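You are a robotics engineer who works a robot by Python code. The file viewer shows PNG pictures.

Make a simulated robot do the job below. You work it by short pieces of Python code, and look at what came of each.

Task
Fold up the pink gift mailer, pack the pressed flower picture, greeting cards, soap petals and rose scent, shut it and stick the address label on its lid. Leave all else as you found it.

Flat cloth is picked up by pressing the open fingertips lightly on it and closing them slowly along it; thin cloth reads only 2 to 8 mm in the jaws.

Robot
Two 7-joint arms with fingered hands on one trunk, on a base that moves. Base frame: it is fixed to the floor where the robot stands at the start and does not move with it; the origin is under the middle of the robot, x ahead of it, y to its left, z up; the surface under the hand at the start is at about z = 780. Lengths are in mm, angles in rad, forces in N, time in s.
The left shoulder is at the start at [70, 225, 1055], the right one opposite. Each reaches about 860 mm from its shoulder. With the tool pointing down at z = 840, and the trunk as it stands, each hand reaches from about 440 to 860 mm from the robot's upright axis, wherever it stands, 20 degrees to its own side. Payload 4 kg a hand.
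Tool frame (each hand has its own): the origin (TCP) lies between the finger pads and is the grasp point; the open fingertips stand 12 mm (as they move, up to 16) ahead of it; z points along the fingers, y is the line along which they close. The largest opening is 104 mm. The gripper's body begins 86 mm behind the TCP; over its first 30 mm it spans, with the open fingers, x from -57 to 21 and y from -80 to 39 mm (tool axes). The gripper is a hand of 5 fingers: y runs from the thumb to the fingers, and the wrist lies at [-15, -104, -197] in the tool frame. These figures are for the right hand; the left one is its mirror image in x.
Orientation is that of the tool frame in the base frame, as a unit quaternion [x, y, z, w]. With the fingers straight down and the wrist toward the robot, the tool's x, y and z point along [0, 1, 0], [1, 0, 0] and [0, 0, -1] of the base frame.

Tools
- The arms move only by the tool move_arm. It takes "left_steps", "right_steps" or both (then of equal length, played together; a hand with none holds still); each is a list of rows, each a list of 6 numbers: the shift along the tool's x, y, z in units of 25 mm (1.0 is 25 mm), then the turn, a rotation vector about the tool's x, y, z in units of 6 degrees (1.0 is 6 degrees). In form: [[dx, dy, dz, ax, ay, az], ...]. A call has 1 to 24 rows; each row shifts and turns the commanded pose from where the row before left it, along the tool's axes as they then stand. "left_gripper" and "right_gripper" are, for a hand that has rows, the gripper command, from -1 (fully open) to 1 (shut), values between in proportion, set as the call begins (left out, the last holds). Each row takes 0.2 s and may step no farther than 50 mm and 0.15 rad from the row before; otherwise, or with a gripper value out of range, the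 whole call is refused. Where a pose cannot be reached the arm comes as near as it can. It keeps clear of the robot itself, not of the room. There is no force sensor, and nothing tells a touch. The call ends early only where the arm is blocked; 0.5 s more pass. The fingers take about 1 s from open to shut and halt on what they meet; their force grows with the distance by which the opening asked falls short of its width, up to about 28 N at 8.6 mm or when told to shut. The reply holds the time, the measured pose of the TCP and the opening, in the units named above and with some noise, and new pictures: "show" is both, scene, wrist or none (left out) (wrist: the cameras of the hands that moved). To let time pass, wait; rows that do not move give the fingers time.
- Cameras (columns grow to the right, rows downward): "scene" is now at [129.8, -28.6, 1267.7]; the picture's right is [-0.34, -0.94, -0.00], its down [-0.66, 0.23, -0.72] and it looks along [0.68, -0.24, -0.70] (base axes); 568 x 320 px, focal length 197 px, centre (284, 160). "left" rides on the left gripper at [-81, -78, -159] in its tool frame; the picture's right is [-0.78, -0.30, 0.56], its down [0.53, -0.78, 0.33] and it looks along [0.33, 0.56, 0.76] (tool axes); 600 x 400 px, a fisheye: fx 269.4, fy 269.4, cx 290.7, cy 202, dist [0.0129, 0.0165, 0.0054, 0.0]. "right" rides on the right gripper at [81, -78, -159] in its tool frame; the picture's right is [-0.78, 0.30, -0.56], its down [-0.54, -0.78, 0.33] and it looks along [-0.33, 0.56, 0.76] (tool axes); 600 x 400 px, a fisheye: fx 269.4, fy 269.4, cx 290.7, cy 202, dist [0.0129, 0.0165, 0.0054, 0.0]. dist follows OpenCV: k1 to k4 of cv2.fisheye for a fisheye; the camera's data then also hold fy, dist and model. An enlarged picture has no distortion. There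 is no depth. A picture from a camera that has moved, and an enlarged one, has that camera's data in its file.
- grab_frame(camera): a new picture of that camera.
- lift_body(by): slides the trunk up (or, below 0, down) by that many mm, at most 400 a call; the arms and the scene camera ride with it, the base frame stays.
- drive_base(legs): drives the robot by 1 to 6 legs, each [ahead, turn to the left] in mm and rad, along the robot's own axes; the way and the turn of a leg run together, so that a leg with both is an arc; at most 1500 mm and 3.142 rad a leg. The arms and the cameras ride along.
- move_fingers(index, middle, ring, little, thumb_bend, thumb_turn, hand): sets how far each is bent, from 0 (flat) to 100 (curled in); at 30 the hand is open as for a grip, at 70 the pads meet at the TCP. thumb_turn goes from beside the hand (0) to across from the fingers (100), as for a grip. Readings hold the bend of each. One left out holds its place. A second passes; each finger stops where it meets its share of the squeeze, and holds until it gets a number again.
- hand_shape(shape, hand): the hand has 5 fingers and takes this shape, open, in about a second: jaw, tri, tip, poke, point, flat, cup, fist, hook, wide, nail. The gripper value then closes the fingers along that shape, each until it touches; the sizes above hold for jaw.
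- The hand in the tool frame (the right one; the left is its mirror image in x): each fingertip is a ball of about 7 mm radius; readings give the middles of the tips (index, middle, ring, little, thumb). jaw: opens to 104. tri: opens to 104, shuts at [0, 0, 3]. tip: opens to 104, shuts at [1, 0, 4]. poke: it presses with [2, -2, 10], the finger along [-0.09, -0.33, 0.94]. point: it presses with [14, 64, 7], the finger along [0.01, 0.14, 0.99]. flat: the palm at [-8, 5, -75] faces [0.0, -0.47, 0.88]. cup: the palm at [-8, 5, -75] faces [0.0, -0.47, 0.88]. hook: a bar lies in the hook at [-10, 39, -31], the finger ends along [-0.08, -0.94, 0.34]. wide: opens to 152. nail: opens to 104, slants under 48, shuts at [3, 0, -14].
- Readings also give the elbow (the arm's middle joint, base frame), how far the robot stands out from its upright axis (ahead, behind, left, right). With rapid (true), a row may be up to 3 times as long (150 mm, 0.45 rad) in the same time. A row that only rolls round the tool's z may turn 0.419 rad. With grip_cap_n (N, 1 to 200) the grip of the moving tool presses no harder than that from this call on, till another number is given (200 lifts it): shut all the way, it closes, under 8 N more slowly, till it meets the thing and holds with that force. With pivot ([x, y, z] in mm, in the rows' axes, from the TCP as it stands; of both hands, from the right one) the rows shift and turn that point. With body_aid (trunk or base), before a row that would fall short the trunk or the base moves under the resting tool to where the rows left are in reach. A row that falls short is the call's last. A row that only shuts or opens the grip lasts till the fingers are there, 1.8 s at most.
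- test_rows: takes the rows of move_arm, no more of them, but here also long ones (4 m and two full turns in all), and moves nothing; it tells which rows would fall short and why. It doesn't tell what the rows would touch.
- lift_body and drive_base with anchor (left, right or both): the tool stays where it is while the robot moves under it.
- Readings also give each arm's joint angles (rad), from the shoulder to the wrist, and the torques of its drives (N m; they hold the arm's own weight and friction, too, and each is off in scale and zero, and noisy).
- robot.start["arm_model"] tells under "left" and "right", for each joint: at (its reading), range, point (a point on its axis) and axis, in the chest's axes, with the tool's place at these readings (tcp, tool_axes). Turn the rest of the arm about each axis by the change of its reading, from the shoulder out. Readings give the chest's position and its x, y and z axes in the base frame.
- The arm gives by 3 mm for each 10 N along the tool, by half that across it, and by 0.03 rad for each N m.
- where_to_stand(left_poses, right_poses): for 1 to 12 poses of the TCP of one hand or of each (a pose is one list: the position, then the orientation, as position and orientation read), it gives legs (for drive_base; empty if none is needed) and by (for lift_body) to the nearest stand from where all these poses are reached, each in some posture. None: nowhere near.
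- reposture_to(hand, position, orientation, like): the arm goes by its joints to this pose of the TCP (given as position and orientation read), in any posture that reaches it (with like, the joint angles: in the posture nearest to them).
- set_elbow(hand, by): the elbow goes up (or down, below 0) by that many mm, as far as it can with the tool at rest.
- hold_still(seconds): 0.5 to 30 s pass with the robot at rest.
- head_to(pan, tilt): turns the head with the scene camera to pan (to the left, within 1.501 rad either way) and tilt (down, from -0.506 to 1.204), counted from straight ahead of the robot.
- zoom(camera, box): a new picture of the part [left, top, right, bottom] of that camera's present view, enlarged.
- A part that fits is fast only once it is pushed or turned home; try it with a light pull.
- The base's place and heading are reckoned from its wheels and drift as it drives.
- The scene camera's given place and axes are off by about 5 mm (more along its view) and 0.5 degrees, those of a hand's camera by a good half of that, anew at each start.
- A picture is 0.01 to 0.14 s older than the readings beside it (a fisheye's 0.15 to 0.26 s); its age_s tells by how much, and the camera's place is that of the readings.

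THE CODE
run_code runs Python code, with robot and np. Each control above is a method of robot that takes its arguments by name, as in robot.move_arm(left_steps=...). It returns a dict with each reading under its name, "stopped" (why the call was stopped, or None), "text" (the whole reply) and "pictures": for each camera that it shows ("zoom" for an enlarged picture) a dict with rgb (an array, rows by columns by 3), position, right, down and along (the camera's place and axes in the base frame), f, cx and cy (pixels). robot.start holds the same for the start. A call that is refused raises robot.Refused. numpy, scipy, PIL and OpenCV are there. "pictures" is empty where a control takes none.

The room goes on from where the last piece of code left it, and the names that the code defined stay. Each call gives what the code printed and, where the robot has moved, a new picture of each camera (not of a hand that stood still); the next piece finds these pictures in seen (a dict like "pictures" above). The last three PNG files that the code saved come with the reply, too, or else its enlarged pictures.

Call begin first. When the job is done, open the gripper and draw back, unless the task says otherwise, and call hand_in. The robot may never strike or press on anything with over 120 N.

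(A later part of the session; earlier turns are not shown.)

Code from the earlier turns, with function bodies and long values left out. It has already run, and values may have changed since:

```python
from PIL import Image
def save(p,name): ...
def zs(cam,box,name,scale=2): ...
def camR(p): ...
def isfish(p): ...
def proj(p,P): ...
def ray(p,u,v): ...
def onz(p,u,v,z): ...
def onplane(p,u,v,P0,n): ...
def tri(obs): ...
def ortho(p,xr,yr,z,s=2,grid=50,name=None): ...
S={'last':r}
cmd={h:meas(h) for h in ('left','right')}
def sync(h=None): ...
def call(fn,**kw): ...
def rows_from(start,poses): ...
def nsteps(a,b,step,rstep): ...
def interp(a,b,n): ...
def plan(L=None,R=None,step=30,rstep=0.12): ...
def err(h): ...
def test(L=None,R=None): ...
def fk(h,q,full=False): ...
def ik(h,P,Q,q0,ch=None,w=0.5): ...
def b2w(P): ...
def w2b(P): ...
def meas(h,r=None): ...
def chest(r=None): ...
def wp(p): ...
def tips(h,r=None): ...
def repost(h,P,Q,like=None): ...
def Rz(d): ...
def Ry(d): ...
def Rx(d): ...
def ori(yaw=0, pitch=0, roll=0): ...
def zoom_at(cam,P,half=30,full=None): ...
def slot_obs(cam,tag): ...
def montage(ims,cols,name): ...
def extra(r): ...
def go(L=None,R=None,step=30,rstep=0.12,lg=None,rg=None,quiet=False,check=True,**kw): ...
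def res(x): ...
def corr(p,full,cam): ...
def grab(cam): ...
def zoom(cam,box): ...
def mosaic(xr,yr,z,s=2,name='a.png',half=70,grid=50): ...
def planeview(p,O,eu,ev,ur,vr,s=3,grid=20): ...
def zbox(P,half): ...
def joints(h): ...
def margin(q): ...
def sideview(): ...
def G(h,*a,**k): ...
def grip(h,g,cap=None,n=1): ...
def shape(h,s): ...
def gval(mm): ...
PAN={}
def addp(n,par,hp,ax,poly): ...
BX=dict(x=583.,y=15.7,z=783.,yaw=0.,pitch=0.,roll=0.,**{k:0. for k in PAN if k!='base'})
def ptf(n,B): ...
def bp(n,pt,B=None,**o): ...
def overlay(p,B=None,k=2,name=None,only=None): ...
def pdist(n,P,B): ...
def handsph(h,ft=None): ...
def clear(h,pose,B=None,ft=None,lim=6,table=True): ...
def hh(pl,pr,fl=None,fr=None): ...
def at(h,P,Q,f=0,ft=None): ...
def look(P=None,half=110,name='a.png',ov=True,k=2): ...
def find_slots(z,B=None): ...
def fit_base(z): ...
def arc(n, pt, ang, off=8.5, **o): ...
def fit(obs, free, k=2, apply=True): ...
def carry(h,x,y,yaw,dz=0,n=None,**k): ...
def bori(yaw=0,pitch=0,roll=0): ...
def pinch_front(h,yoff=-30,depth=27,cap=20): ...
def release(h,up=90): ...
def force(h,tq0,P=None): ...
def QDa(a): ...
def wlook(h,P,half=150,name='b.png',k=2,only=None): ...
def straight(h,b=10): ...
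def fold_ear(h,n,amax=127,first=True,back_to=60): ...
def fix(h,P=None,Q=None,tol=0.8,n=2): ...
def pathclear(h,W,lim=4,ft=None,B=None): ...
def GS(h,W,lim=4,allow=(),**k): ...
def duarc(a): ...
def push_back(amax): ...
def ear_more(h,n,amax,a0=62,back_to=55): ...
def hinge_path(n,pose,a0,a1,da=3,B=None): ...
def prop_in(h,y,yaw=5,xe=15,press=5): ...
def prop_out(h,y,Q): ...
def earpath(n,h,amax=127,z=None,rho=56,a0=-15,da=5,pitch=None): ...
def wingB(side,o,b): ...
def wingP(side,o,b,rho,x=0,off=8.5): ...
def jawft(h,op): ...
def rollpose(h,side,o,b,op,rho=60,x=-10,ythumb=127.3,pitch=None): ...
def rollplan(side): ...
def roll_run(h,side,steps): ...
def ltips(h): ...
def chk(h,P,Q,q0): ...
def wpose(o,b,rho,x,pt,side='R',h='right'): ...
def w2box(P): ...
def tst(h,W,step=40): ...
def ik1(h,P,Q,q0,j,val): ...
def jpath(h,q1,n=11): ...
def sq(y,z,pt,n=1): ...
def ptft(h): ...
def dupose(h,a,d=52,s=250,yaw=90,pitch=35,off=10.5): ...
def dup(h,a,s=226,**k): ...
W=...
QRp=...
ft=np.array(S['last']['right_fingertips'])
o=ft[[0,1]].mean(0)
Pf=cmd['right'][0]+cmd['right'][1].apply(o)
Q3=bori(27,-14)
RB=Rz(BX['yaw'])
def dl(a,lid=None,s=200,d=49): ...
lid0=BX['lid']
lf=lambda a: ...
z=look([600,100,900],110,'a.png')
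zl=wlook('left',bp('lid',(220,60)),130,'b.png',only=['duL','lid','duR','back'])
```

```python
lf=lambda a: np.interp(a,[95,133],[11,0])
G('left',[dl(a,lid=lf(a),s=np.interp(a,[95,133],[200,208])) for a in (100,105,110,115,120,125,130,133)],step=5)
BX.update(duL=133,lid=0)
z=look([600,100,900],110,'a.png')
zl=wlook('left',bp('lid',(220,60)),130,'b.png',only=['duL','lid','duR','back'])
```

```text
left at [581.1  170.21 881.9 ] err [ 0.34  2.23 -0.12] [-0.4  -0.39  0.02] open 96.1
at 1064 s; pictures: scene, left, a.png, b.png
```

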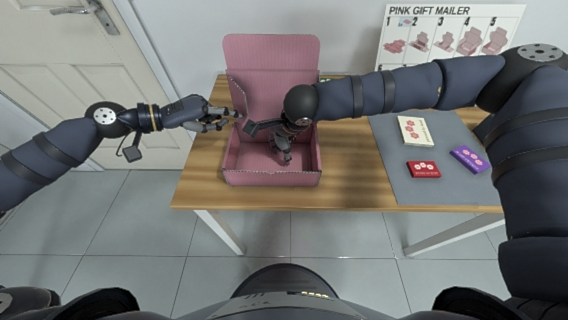

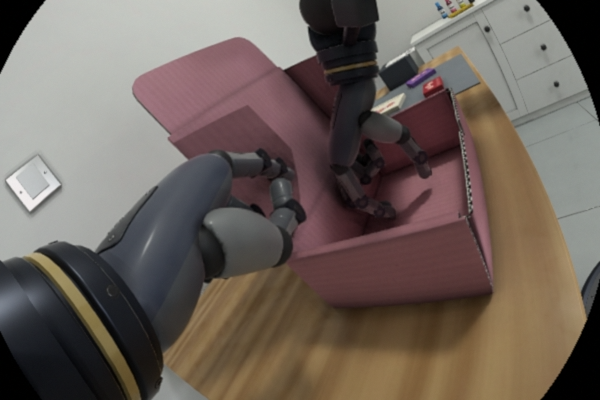

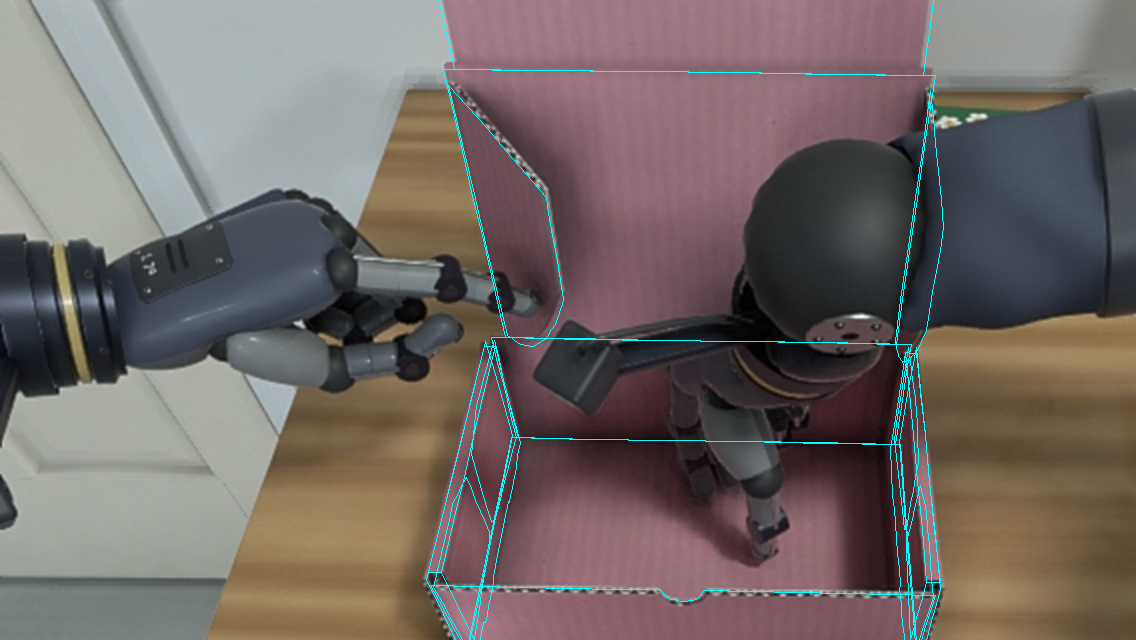

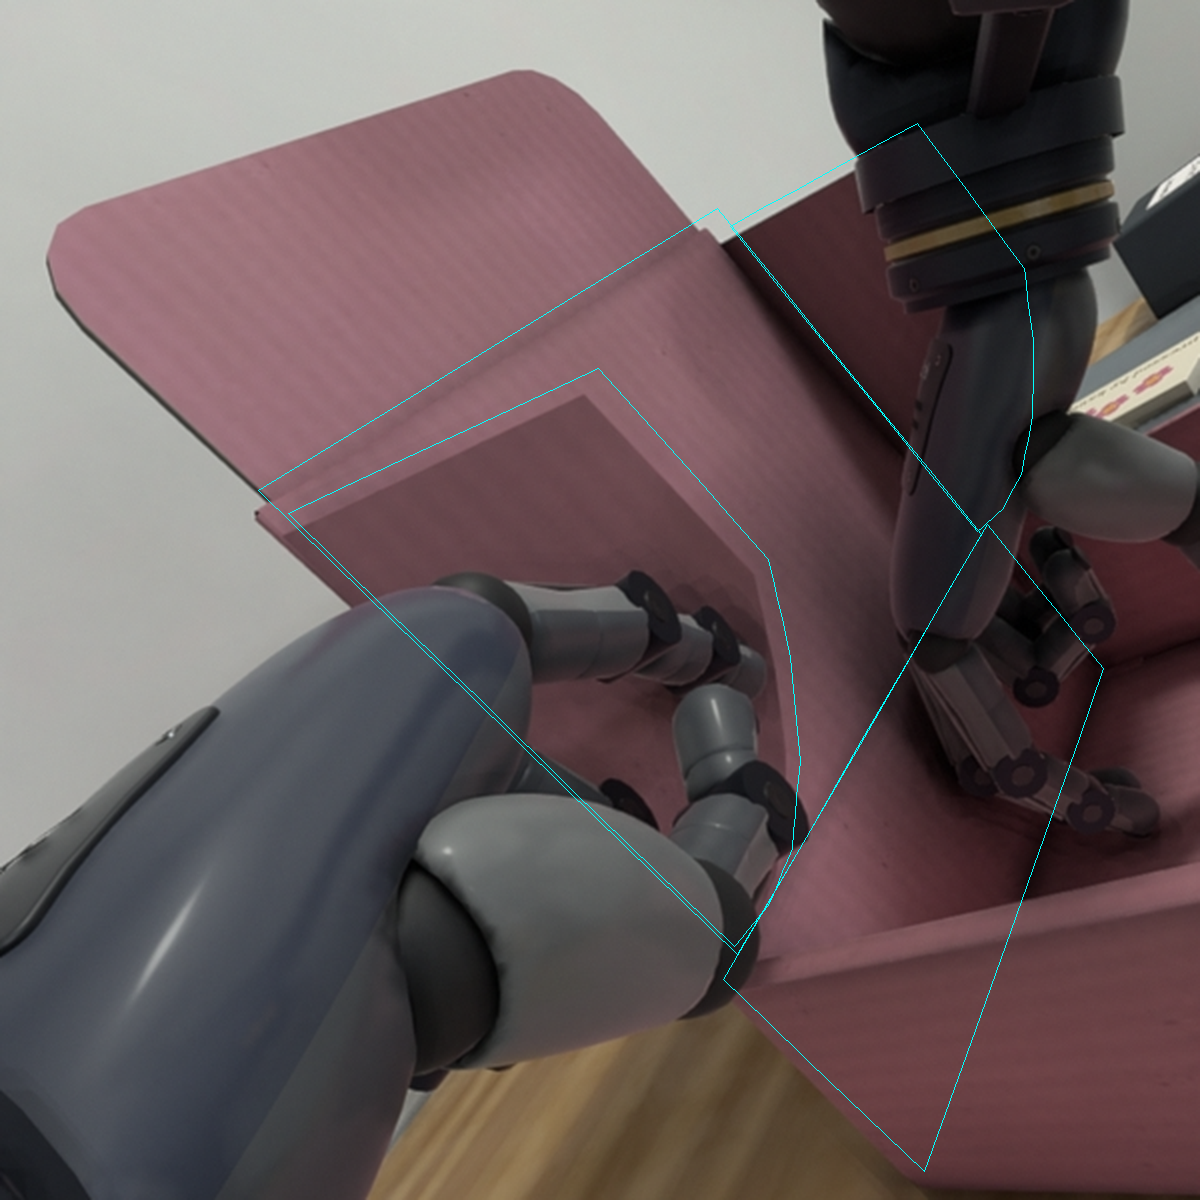

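```python
G('left',[dl(a,lid=0,s=208) for a in (125,115,105,95,85,75)],step=6)
G('left',[(cmd['left'][0]+RB.apply([-10,70,30]),cmd['left'][1])],step=20)
BX.update(duL=89,lid=3)
G('right',[(bp('base',(8,-25,16)),Q3),(bp('base',(0,-25,22)),bori(20,-4)),(bp('base',(-4,-25,30)),QRp)],step=4,rstep=0.05)
GS('right',[(bp('base',(-8,-25,125)),QRp)],step=20)
GS('right',[W[2],W[1],(np.array([500,-200,960.]),ori(30,5))],step=25); print(joints('right'))
z=look([600,40,900],110,'a.png')
zl=wlook('left',bp('lid',(220,60)),130,'b.png',only=['duL','lid','duR','back'])
```

```text
left at [597.68 216.71 881.6 ] err [ 0.62  0.56 -0.66] [-0.08 -0.24  0.23] open 96.1
left at [587.7  288.36 910.7 ] err [-0.22  2.1  -1.56] [-0.08 -0.24  0.23] open 96.1
right at [540.14  11.74 813.2 ] err [-1.35 -0.61  0.2 ] [ 0.05 -0.15  0.27] open 48.0
right at [536.99  11.21 908.5 ] err [-0.51 -1.19  0.5 ] [ 0.05 -0.15 -0.14] open 48.0
right at [ 499.84 -200.42  961.3 ] err [-0.16 -0.42  1.3 ] [0.1  0.11 0.15] open 48.0
[ 1.89  1.37 -1.53  2.44  1.47 -1.14  0.65]
at 1075 s; pictures: scene, right, left, a.png, b.png
```

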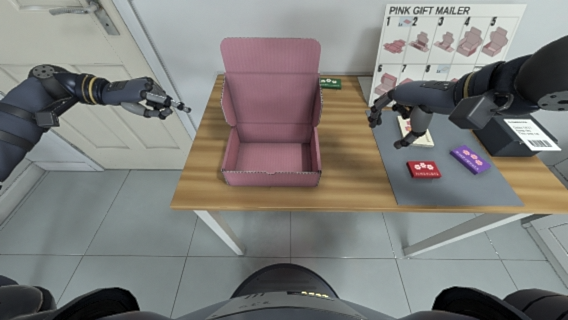

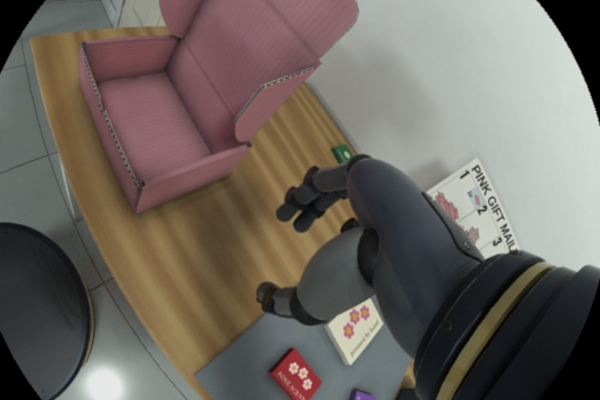

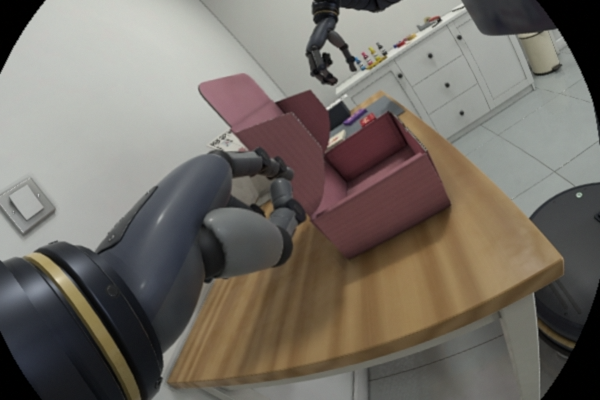

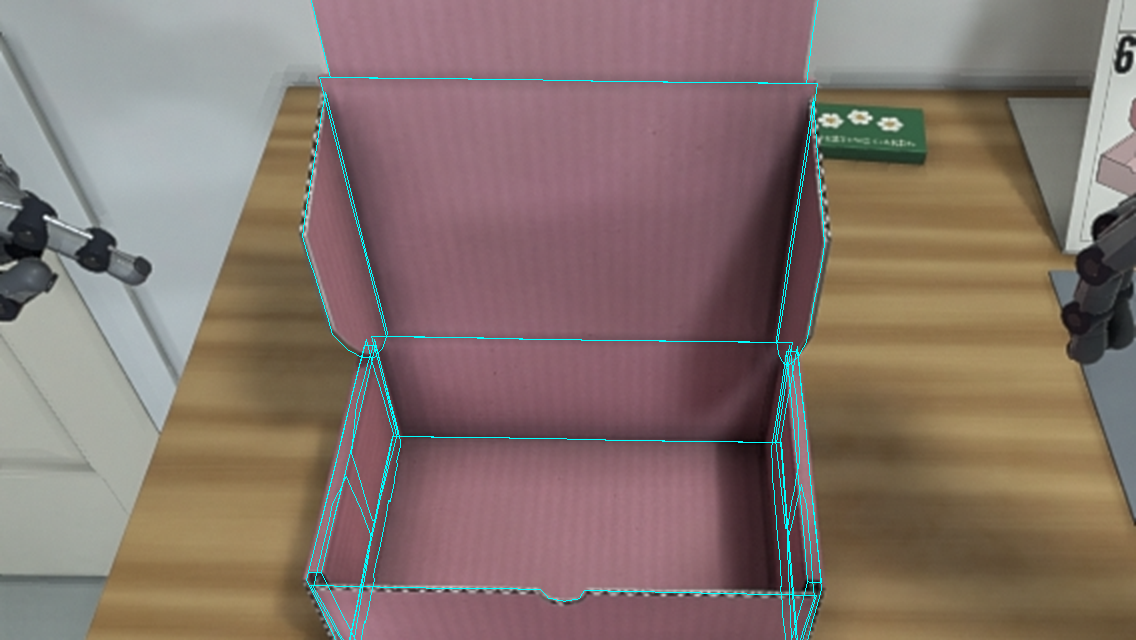

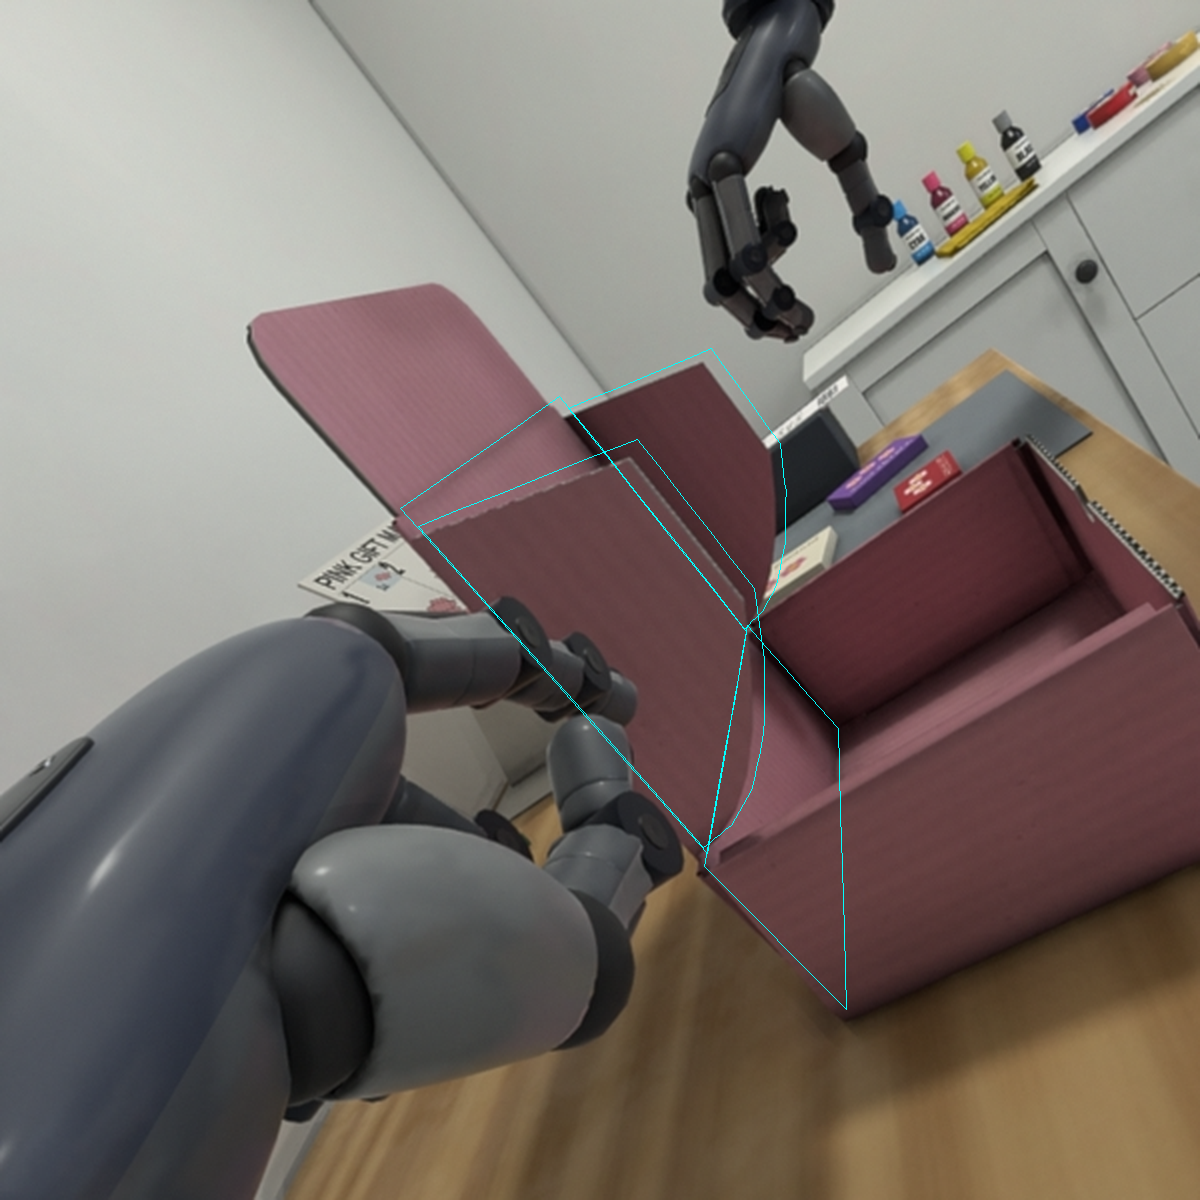

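```python
BX.update(lid=2,duL=88.5,duR=88)
G('left',[(np.array([480,380,980.]),ori(-50,25))])
G('right',[(np.array([560,-330,980.]),ori(0,5)),(np.array([600,-560,1000.]),ori(-10,5))]); print(joints('right'))
r=call('head_to',pan=-0.55,tilt=0.8)
zs=look([640,-440,790],90,'a.png',ov=False)
f=grab('right'); u,v=proj(f,[640,-440,790]); print(u,v)
zr=zoom('right',[max(u-110,0),max(v-110,0),max(u-110,0)+220,max(v-110,0)+220]); Image.fromarray(zr['rgb']).resize((1200,1200),Image.LANCZOS).save('b.png')
```

```text
left at [478.33 381.47 978.9 ] err [-1.67  1.47 -1.1 ] [-0.03 -0.13  0.11] open 96.1
right at [ 599.64 -561.29  997.3 ] err [-0.36 -1.29 -2.7 ] [ 0.68 -0.16 -0.06] open 48.0
[ 1.78  1.57 -1.39  1.61  1.43 -1.24  0.23]
125.52452399142825 230.69456146552358
at 1081 s; pictures: scene, right, left, a.png, b.png
```

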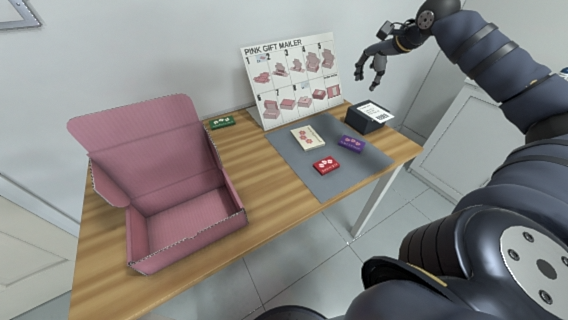

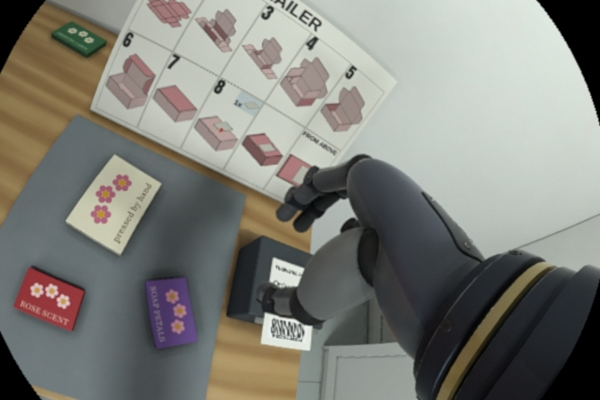

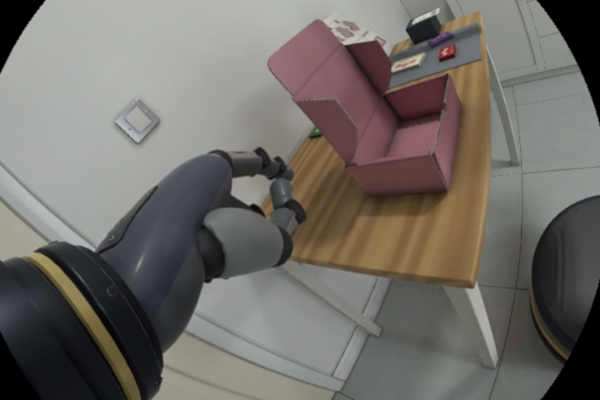

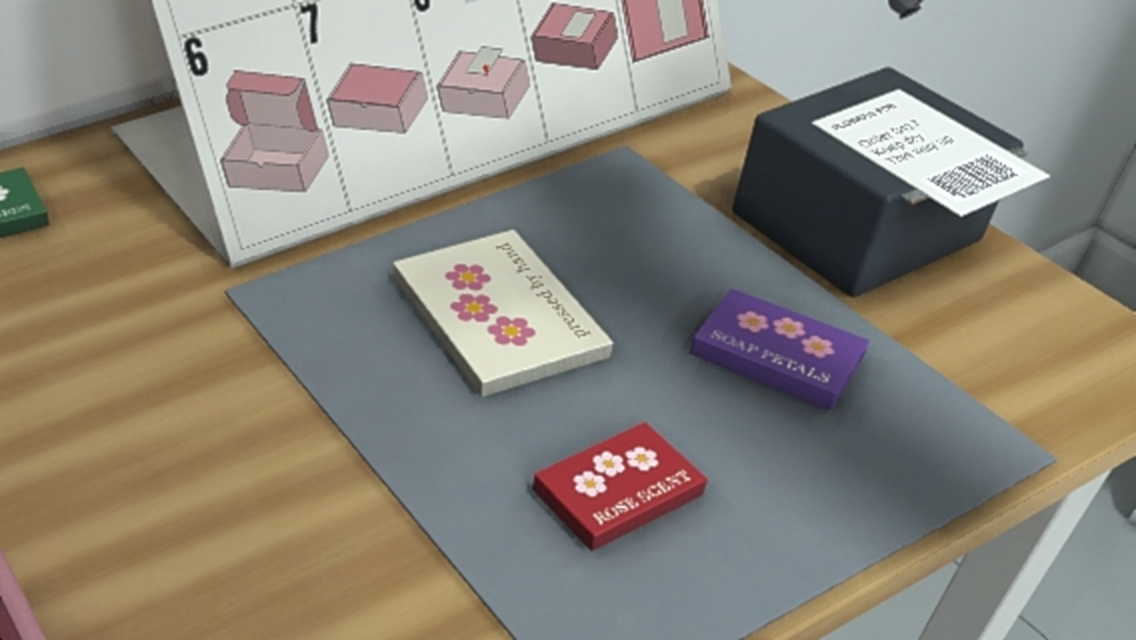

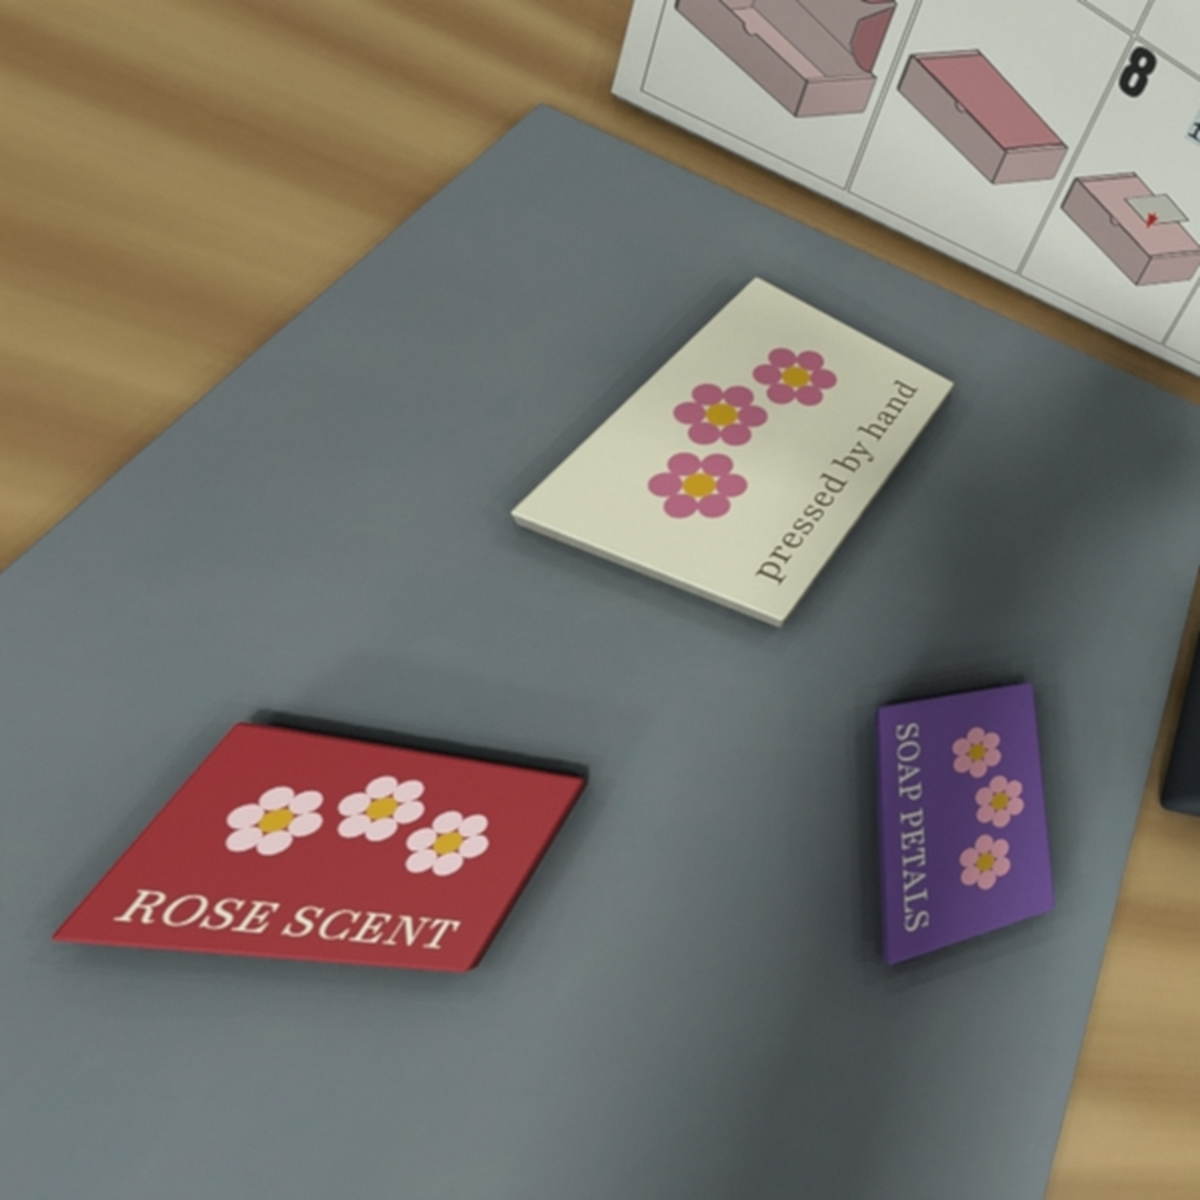

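```python
kr=1200/zr['rgb'].shape[1]
def tri2(p1,a,k1,p2,b,k2): return tri([(p1,a[0]/k1-.5,a[1]/k1-.5),(p2,b[0]/k2-.5,b[1]/k2-.5)])
IT={}
def rect(C):
    C=np.array(C); c=C.mean(0); e1=(C[1]-C[0]+C[2]-C[3])/2; e2=(C[3]-C[0]+C[2]-C[1])/2
    a1=np.degrees(np.arctan2(e1[1],e1[0])); a2=np.degrees(np.arctan2(e2[1],e2[0]))
    return dict(c=c.round(1),l1=round(float(np.linalg.norm(e1[:2])),1),a1=round(float(a1),1),l2=round(float(np.linalg.norm(e2[:2])),1),a2=round(float(a2),1))
for n,A,Bq in (('pic',[(392,263),(514,229),(612,344),(482,383)],[(756,277),(954,382),(781,622),(511,513)]),
            ('soap',[(730,289),(869,340),(836,394),(692,339)],[(1031,683),(1054,906),(890,965),(880,708)]),
            ('rose',[(534,473),(646,423),(706,481),(592,537)],[(240,723),(586,777),(472,970),(53,939)])):
    X=[tri2(zs,a,2,zr,b,kr) for a,b in zip(A,Bq)]; print(n,[(x.round(1).tolist(),e) for x,e in X]); IT[n]=rect([x for x,e in X]); print(IT[n])
print('mat corner',tri2(zs,(226,291),2,zr,(543,103),kr))
for n,a,b in (('pic',(482,383),(483,396)),('soap',(836,394),(832,409)),('rose',(592,537),(593,549))):
    z0=IT[n]['c'][2]; P=onz(zs,a[0]/2-.5,a[1]/2-.5,z0); zz=np.arange(z0-25,z0,0.25); d=[np.linalg.norm((proj(zs,[P[0],P[1],t])+.5)*2-b) for t in zz]; print(n,'thick',z0-zz[np.argmin(d)])
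```

```text
pic [([737.0, -376.4, 794.2], [0.3, 0.3]), ([725.3, -460.3, 796.3], [0.1, 0.1]), ([606.8, -444.7, 794.7], [0.2, 0.2]), ([618.2, -361.5, 794.5], [0.2, 0.2])]
{'c': array([ 671.8, -410.7,  794.9]), 'l1': 84.3, 'a1': -97.9, 'l2': 119.6, 'a2': 172.7}
soap [([607.9, -535.4, 797.3], [0.1, 0.1]), ([531.5, -570.2, 798.1], [0.5, 0.5]), ([508.8, -521.5, 797.5], [0.0, 0.0]), ([586.0, -486.7, 795.3], [0.2, 0.2])]
{'c': array([ 558.5, -528.4,  797. ]), 'l1': 84.3, 'a1': -155.6, 'l2': 53.6, 'a2': 114.6}
rose [([546.8, -344.4, 795.9], [0.1, 0.1]), ([547.3, -418.7, 794.9], [0.9, 0.9]), ([498.2, -418.8, 793.8], [0.1, 0.1]), ([497.8, -344.1, 794.6], [0.2, 0.2])]
{'c': array([ 522.5, -381.5,  794.8]), 'l1': 74.5, 'a1': -89.7, 'l2': 49.1, 'a2': 179.9}
mat corner (array([ 779.66, -281.5 ,  782.21]), [0.2, 0.2])
pic thick 9.75
soap thick 11.0
rose thick 8.75
at 1081 s; pictures: none, as the robot has not moved
```

```python
c=IT['pic']['c']; Qg=ori(82.4,0)
grip('right',-1,n=3)
tst('right',[(np.array([c[0],c[1],900.]),Qg),(np.array([c[0],c[1],796.]),Qg)])
G('right',[(np.array([c[0],c[1],900.]),Qg),(np.array([c[0],c[1],830.]),Qg)],step=25); fix('right'); print(joints('right'))
print(tips('right').round(1))
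zs=look([670,-410,800],50,'a.png',ov=False)
```

```text
right opening 98.3 {}
15 every row is in reach
right fingertips at the last pose, as now bent (base frame): [[669.0, -173.0, 791.0], [684.0, -181.0, 790.0], [663.0, -246.0, 849.0], [672.0, -253.0, 856.0], [614.0, -278.0, 792.0]]
right at [ 668.6  -411.35  827.  ] err [-3.2  -0.65 -3.  ] [-0.02  0.11 -0.14] open 98.4
[ 1.43  1.   -1.43  0.96  2.14 -1.49 -1.5 ]
[[ 670.4 -351.2  827.1]
 [ 686.3 -352.4  825.5]
 [ 696.1 -420.5  884.9]
 [ 706.8 -422.4  891.5]
 [ 663.6 -469.1  828. ]]
at 1087 s; pictures: scene, right, a.png
```

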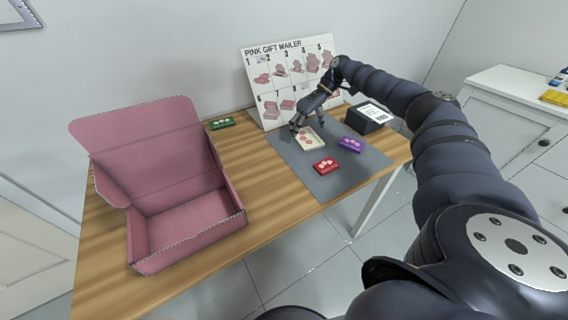

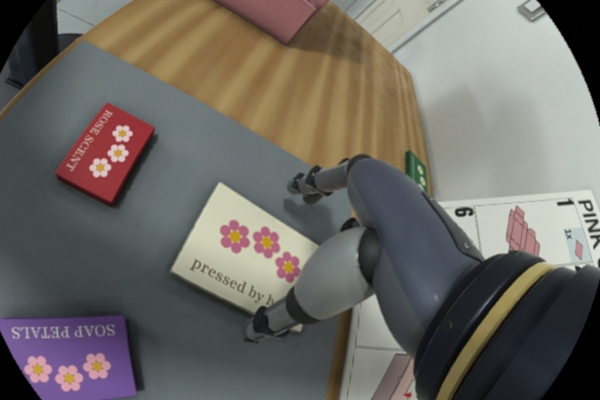

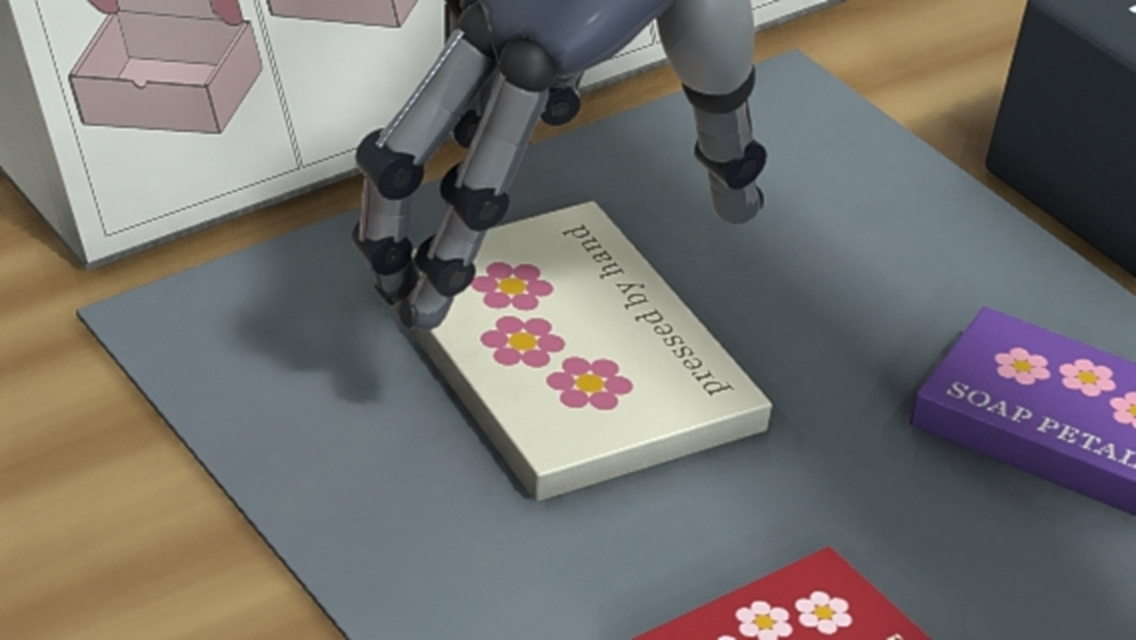

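```python
G('right',[(np.array([c[0],c[1],803.]),Qg)],step=8); fix('right')
G('right',[(np.array([c[0],c[1],795.5]),Qg)],step=4); fix('right'); print(tips('right').round(1))
grip('right',1,cap=10,n=5); print(tips('right').round(1))
G('right',[(np.array([c[0],c[1],835.]),Qg)],step=6)
zs=look([670,-410,810],50,'a.png',ov=False)
```

```text
right at [ 673.41 -413.03  804.3 ] err [ 1.61 -2.33  1.3 ] [ 0.26 -0.19  0.09] open 98.4
right at [ 672.39 -408.78  796.1 ] err [0.59 1.92 0.6 ] [-0.13  0.1   0.23] open 98.4
[[ 670.8 -352.1  794.3]
 [ 686.7 -353.2  792.7]
 [ 696.6 -421.7  851.7]
 [ 707.3 -423.6  858.4]
 [ 664.5 -470.   794.4]]
right opening 88.5 {}
[[ 669.1 -359.5  790.5]
 [ 686.7 -365.1  792.7]
 [ 696.4 -420.6  857.9]
 [ 706.6 -422.4  863.7]
 [ 665.3 -458.2  792.3]]
right at [ 672.35 -410.66  837.2 ] err [0.55 0.04 2.2 ] [ 0.37 -0.18  0.23] open 88.1
at 1095 s; pictures: scene, right, a.png
```

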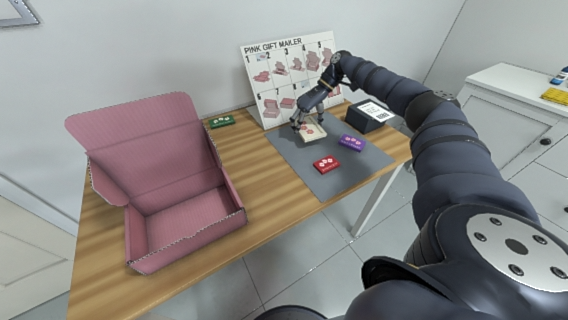

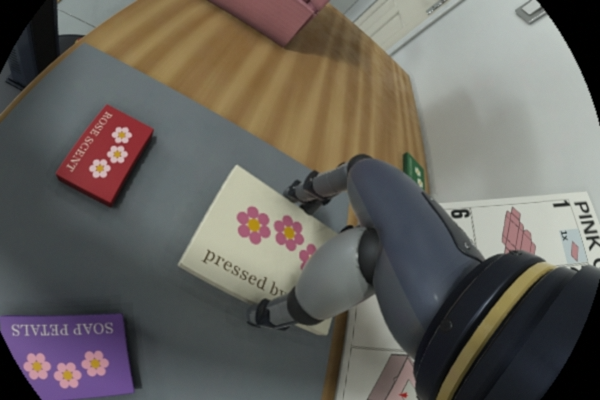

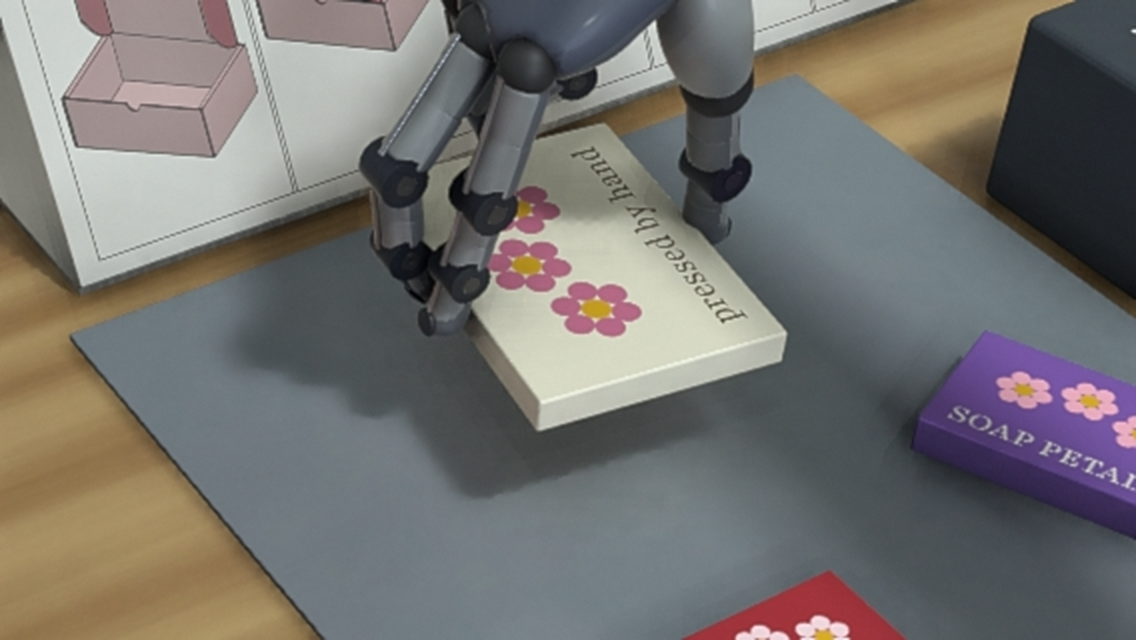

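```python
G('right',[(np.array([c[0]-20,c[1],900.]),Qg),(np.array([590,-340,925.]),ori(50,0))],step=15,rstep=0.07)
r=call('drive_base',legs=[[-70,0]]); sync(); print(b2w([*r['robot x, y, heading'][:2],0]),meas('right')[0],joints('right'))
r=call('head_to',pan=0.0,tilt=0.9)
z=look([560,40,860],110,'a.png')
def itemclear(h,W,dims,B=None,off=(0,0,0)):
    # item as a box in tool axes (x,y,z half sizes), centre off
    P=plan(**{'L' if h=='left' else 'R':W},step=10,rstep=0.1)[h]; out={}
    g=np.array([[a*dims[0],b*dims[1],c_*dims[2]] for a in np.linspace(-1,1,7) for b in np.linspace(-1,1,5) for c_ in (-1,1)])+off
    for p,Q in P:
        X=p+Q.apply(g)
        for n in PAN: out[n]=min(out.get(n,1e9),float(pdist(n,X,B or BX).min()))
    return {k:round(v,1) for k,v in out.items() if v<20}
Wp=[(np.array([470,-200,915.]),ori(20)),(np.array([465,-80,910.]),ori(8)),(bp('base',(-78,-25,125)),bori(0)),(bp('base',(-4,-25,110)),bori(0)),(bp('base',(-4,-25,16)),bori(0))]
print(pathclear('right',Wp,lim=15)); print(itemclear('right',Wp,(60,42,6),off=(0,0,6))); tst('right',Wp)
```

```text
right at [ 590.41 -340.47  928.6 ] err [ 0.41 -0.47  3.6 ] [ 0.44 -0.18  0.31] open 88.4
[26.27  2.97  0.  ] [ 522.11 -341.28  928.3 ] [ 1.58  1.38 -1.37  1.8   1.91 -1.19 -0.47]
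{'base:f0': 2.9, 'base:th': 3.7, 'base:f1': 4.5, 'table:f0': 4.4}
{'base': 4.0}
16 every row is in reach
right fingertips at the last pose, as now bent (base frame): [[750.0, 200.0, 792.0], [740.0, 185.0, 794.0], [687.0, 192.0, 864.0], [681.0, 182.0, 869.0], [657.0, 234.0, 794.0]]
at 1101 s; pictures: scene, right, left, a.png
```

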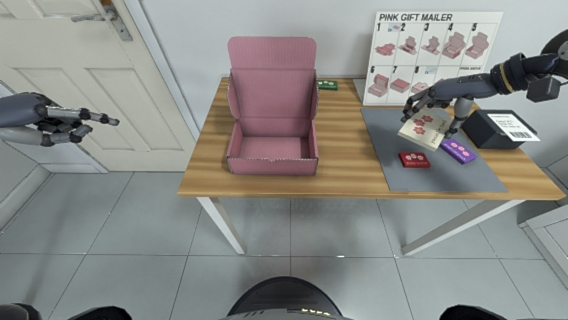

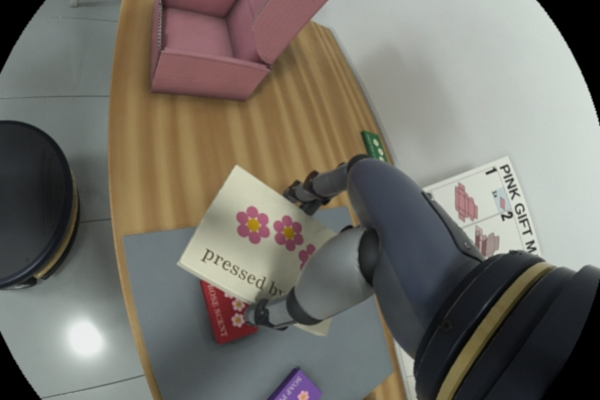

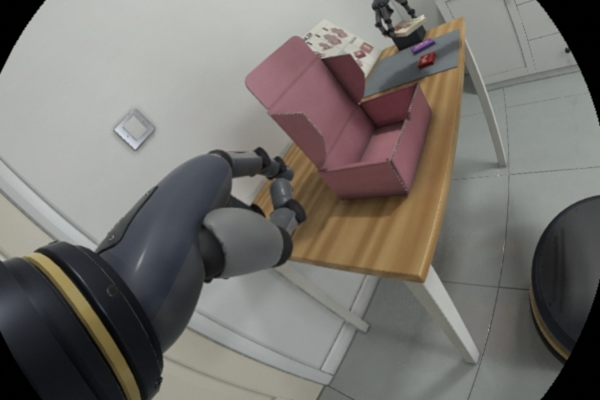

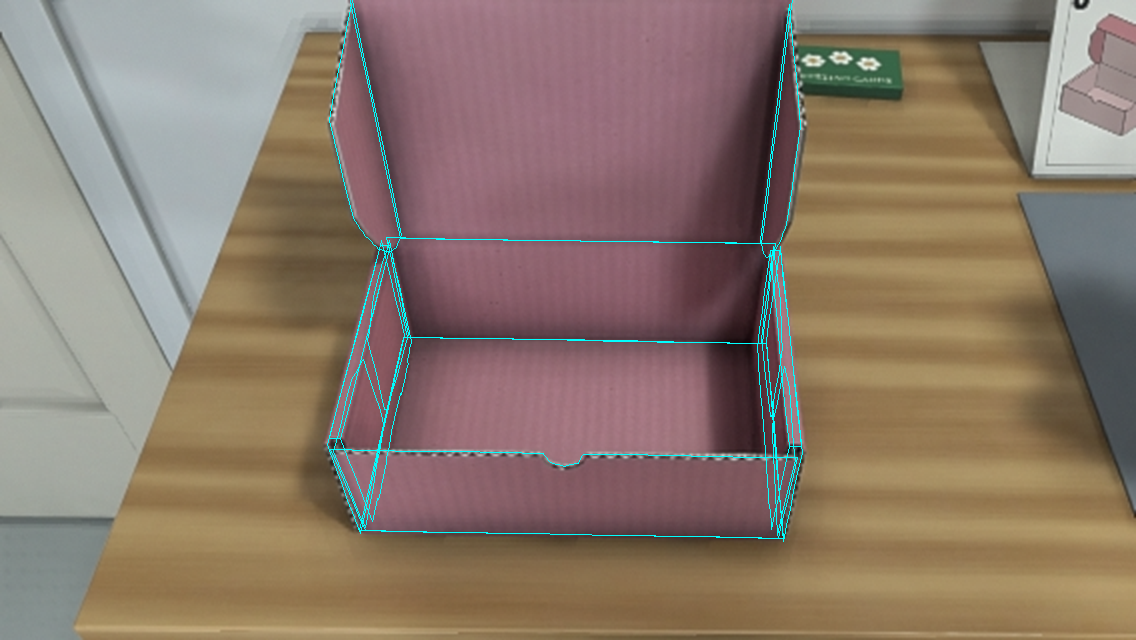

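```python
Wp[3]=(bp('base',(0,-25,105)),bori(0))
G('right',Wp[:4],step=15,rstep=0.07); fix('right'); print(joints('right'))
z=look([545,20,860],90,'a.png')
zr=wlook('right',bp('base',(0,-10,60)),170,'b.png')
```

```text
right at [546.15  13.   886.9 ] err [ 0.66  0.7  -1.1 ] [-0.13  0.22  0.11] open 88.2
[ 1.63  0.35 -1.54  1.89  0.99 -1.59  1.55]
at 1110 s; pictures: scene, right, a.png, b.png
```

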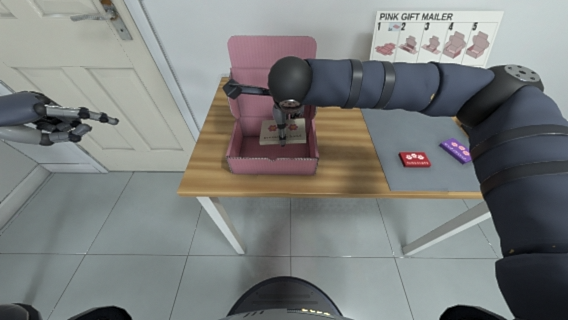

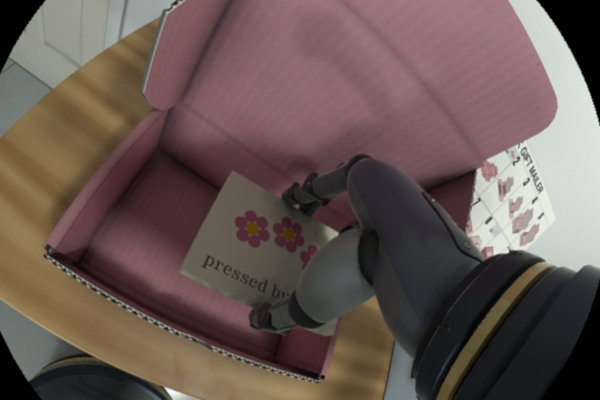

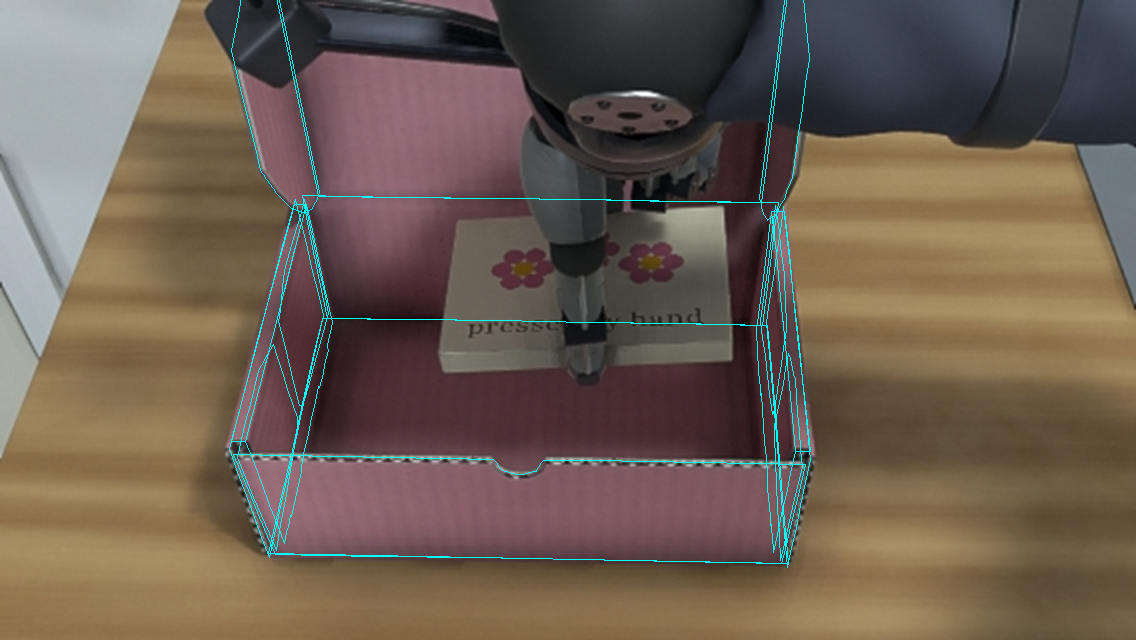

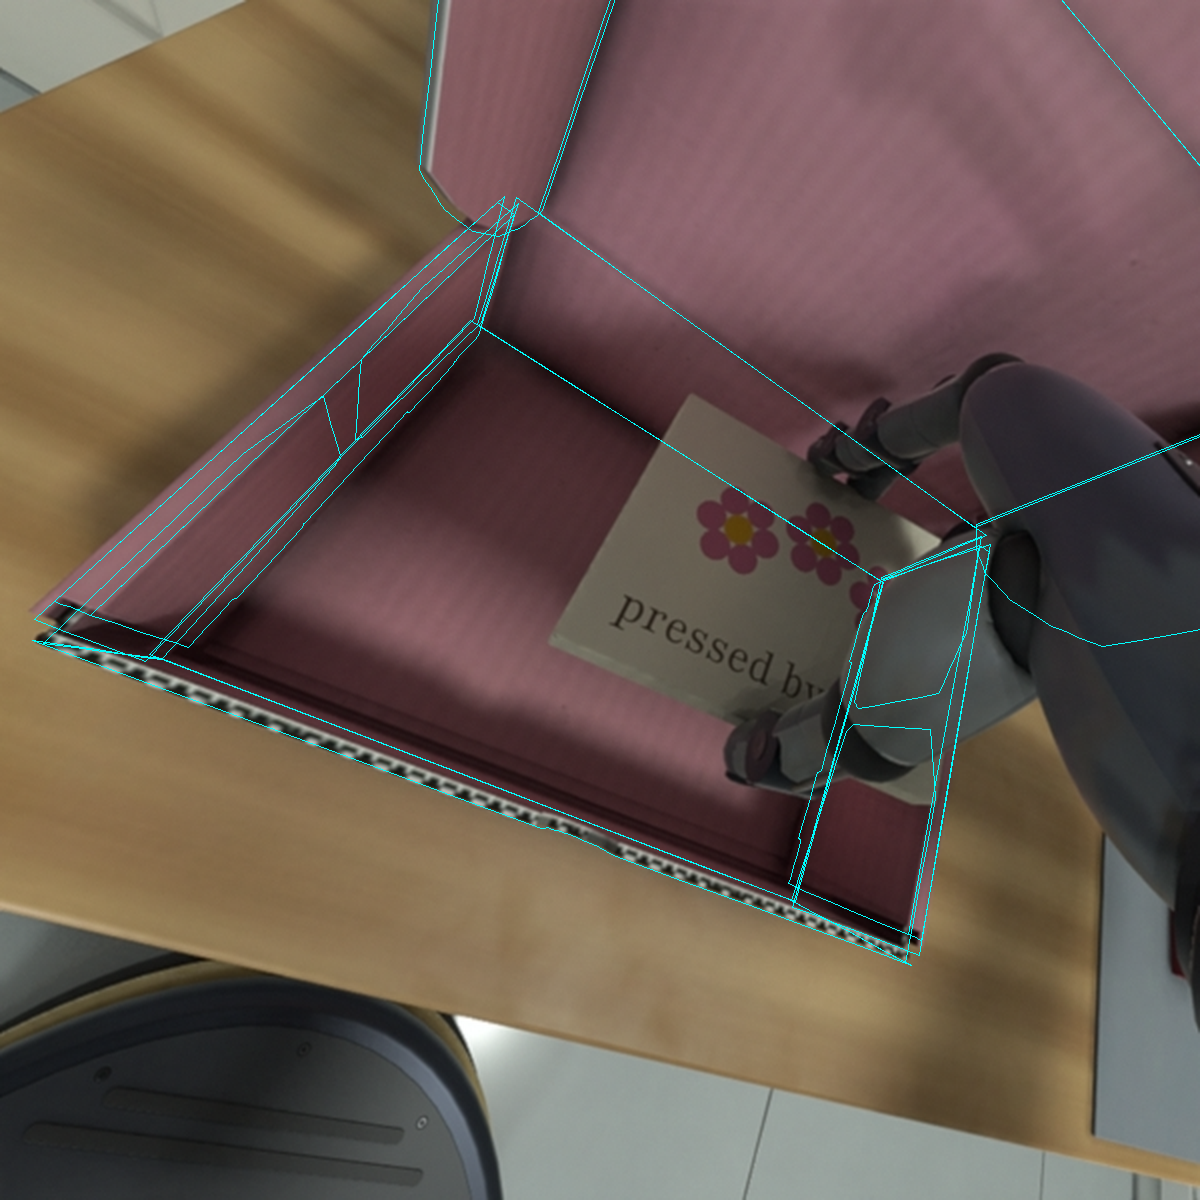

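```python
G('right',[(bp('base',(0,-25,30)),bori(0))],step=12)
G('right',[(bp('base',(0,-25,13.5)),bori(0))],step=4)
grip('right',gval(100),n=3); print(w2box(tips('right')).round())
G('right',[(bp('base',(0,-25,40)),bori(0))],step=8)
grip('right',gval(70),n=2)
GS('right',[(bp('base',(-4,-25,115)),bori(0)),Wp[2],Wp[1],Wp[0]],step=25); print(joints('right'))
z=look([545,20,820],80,'a.png')
```

```text
right at [543.86  12.74 813.7 ] err [-1.64  0.44  0.7 ] [ 0.35 -0.51  0.01] open 86.3
right at [544.05  12.06 797.1 ] err [-1.44 -0.24  0.6 ] [ 0.35 -0.51  0.01] open 86.3
right opening 97.4 {}
[[ 55. -18.  12.]
 [ 56. -35.  10.]
 [ -8. -50.  70.]
 [-10. -61.  76.]
 [-60. -25.  12.]]
right at [546.58  13.52 823.5 ] err [1.08 1.22 0.5 ] [ 0.32 -0.35  0.01] open 97.4
right opening 72.8 {}
right at [ 472.32 -200.34  916.1 ] err [ 2.32 -0.34  1.1 ] [ 0.17 -0.19 -0.4 ] open 72.7
[ 1.62  1.2  -1.39  2.33  1.27 -1.27  0.85]
at 1121 s; pictures: scene, right, a.png
```

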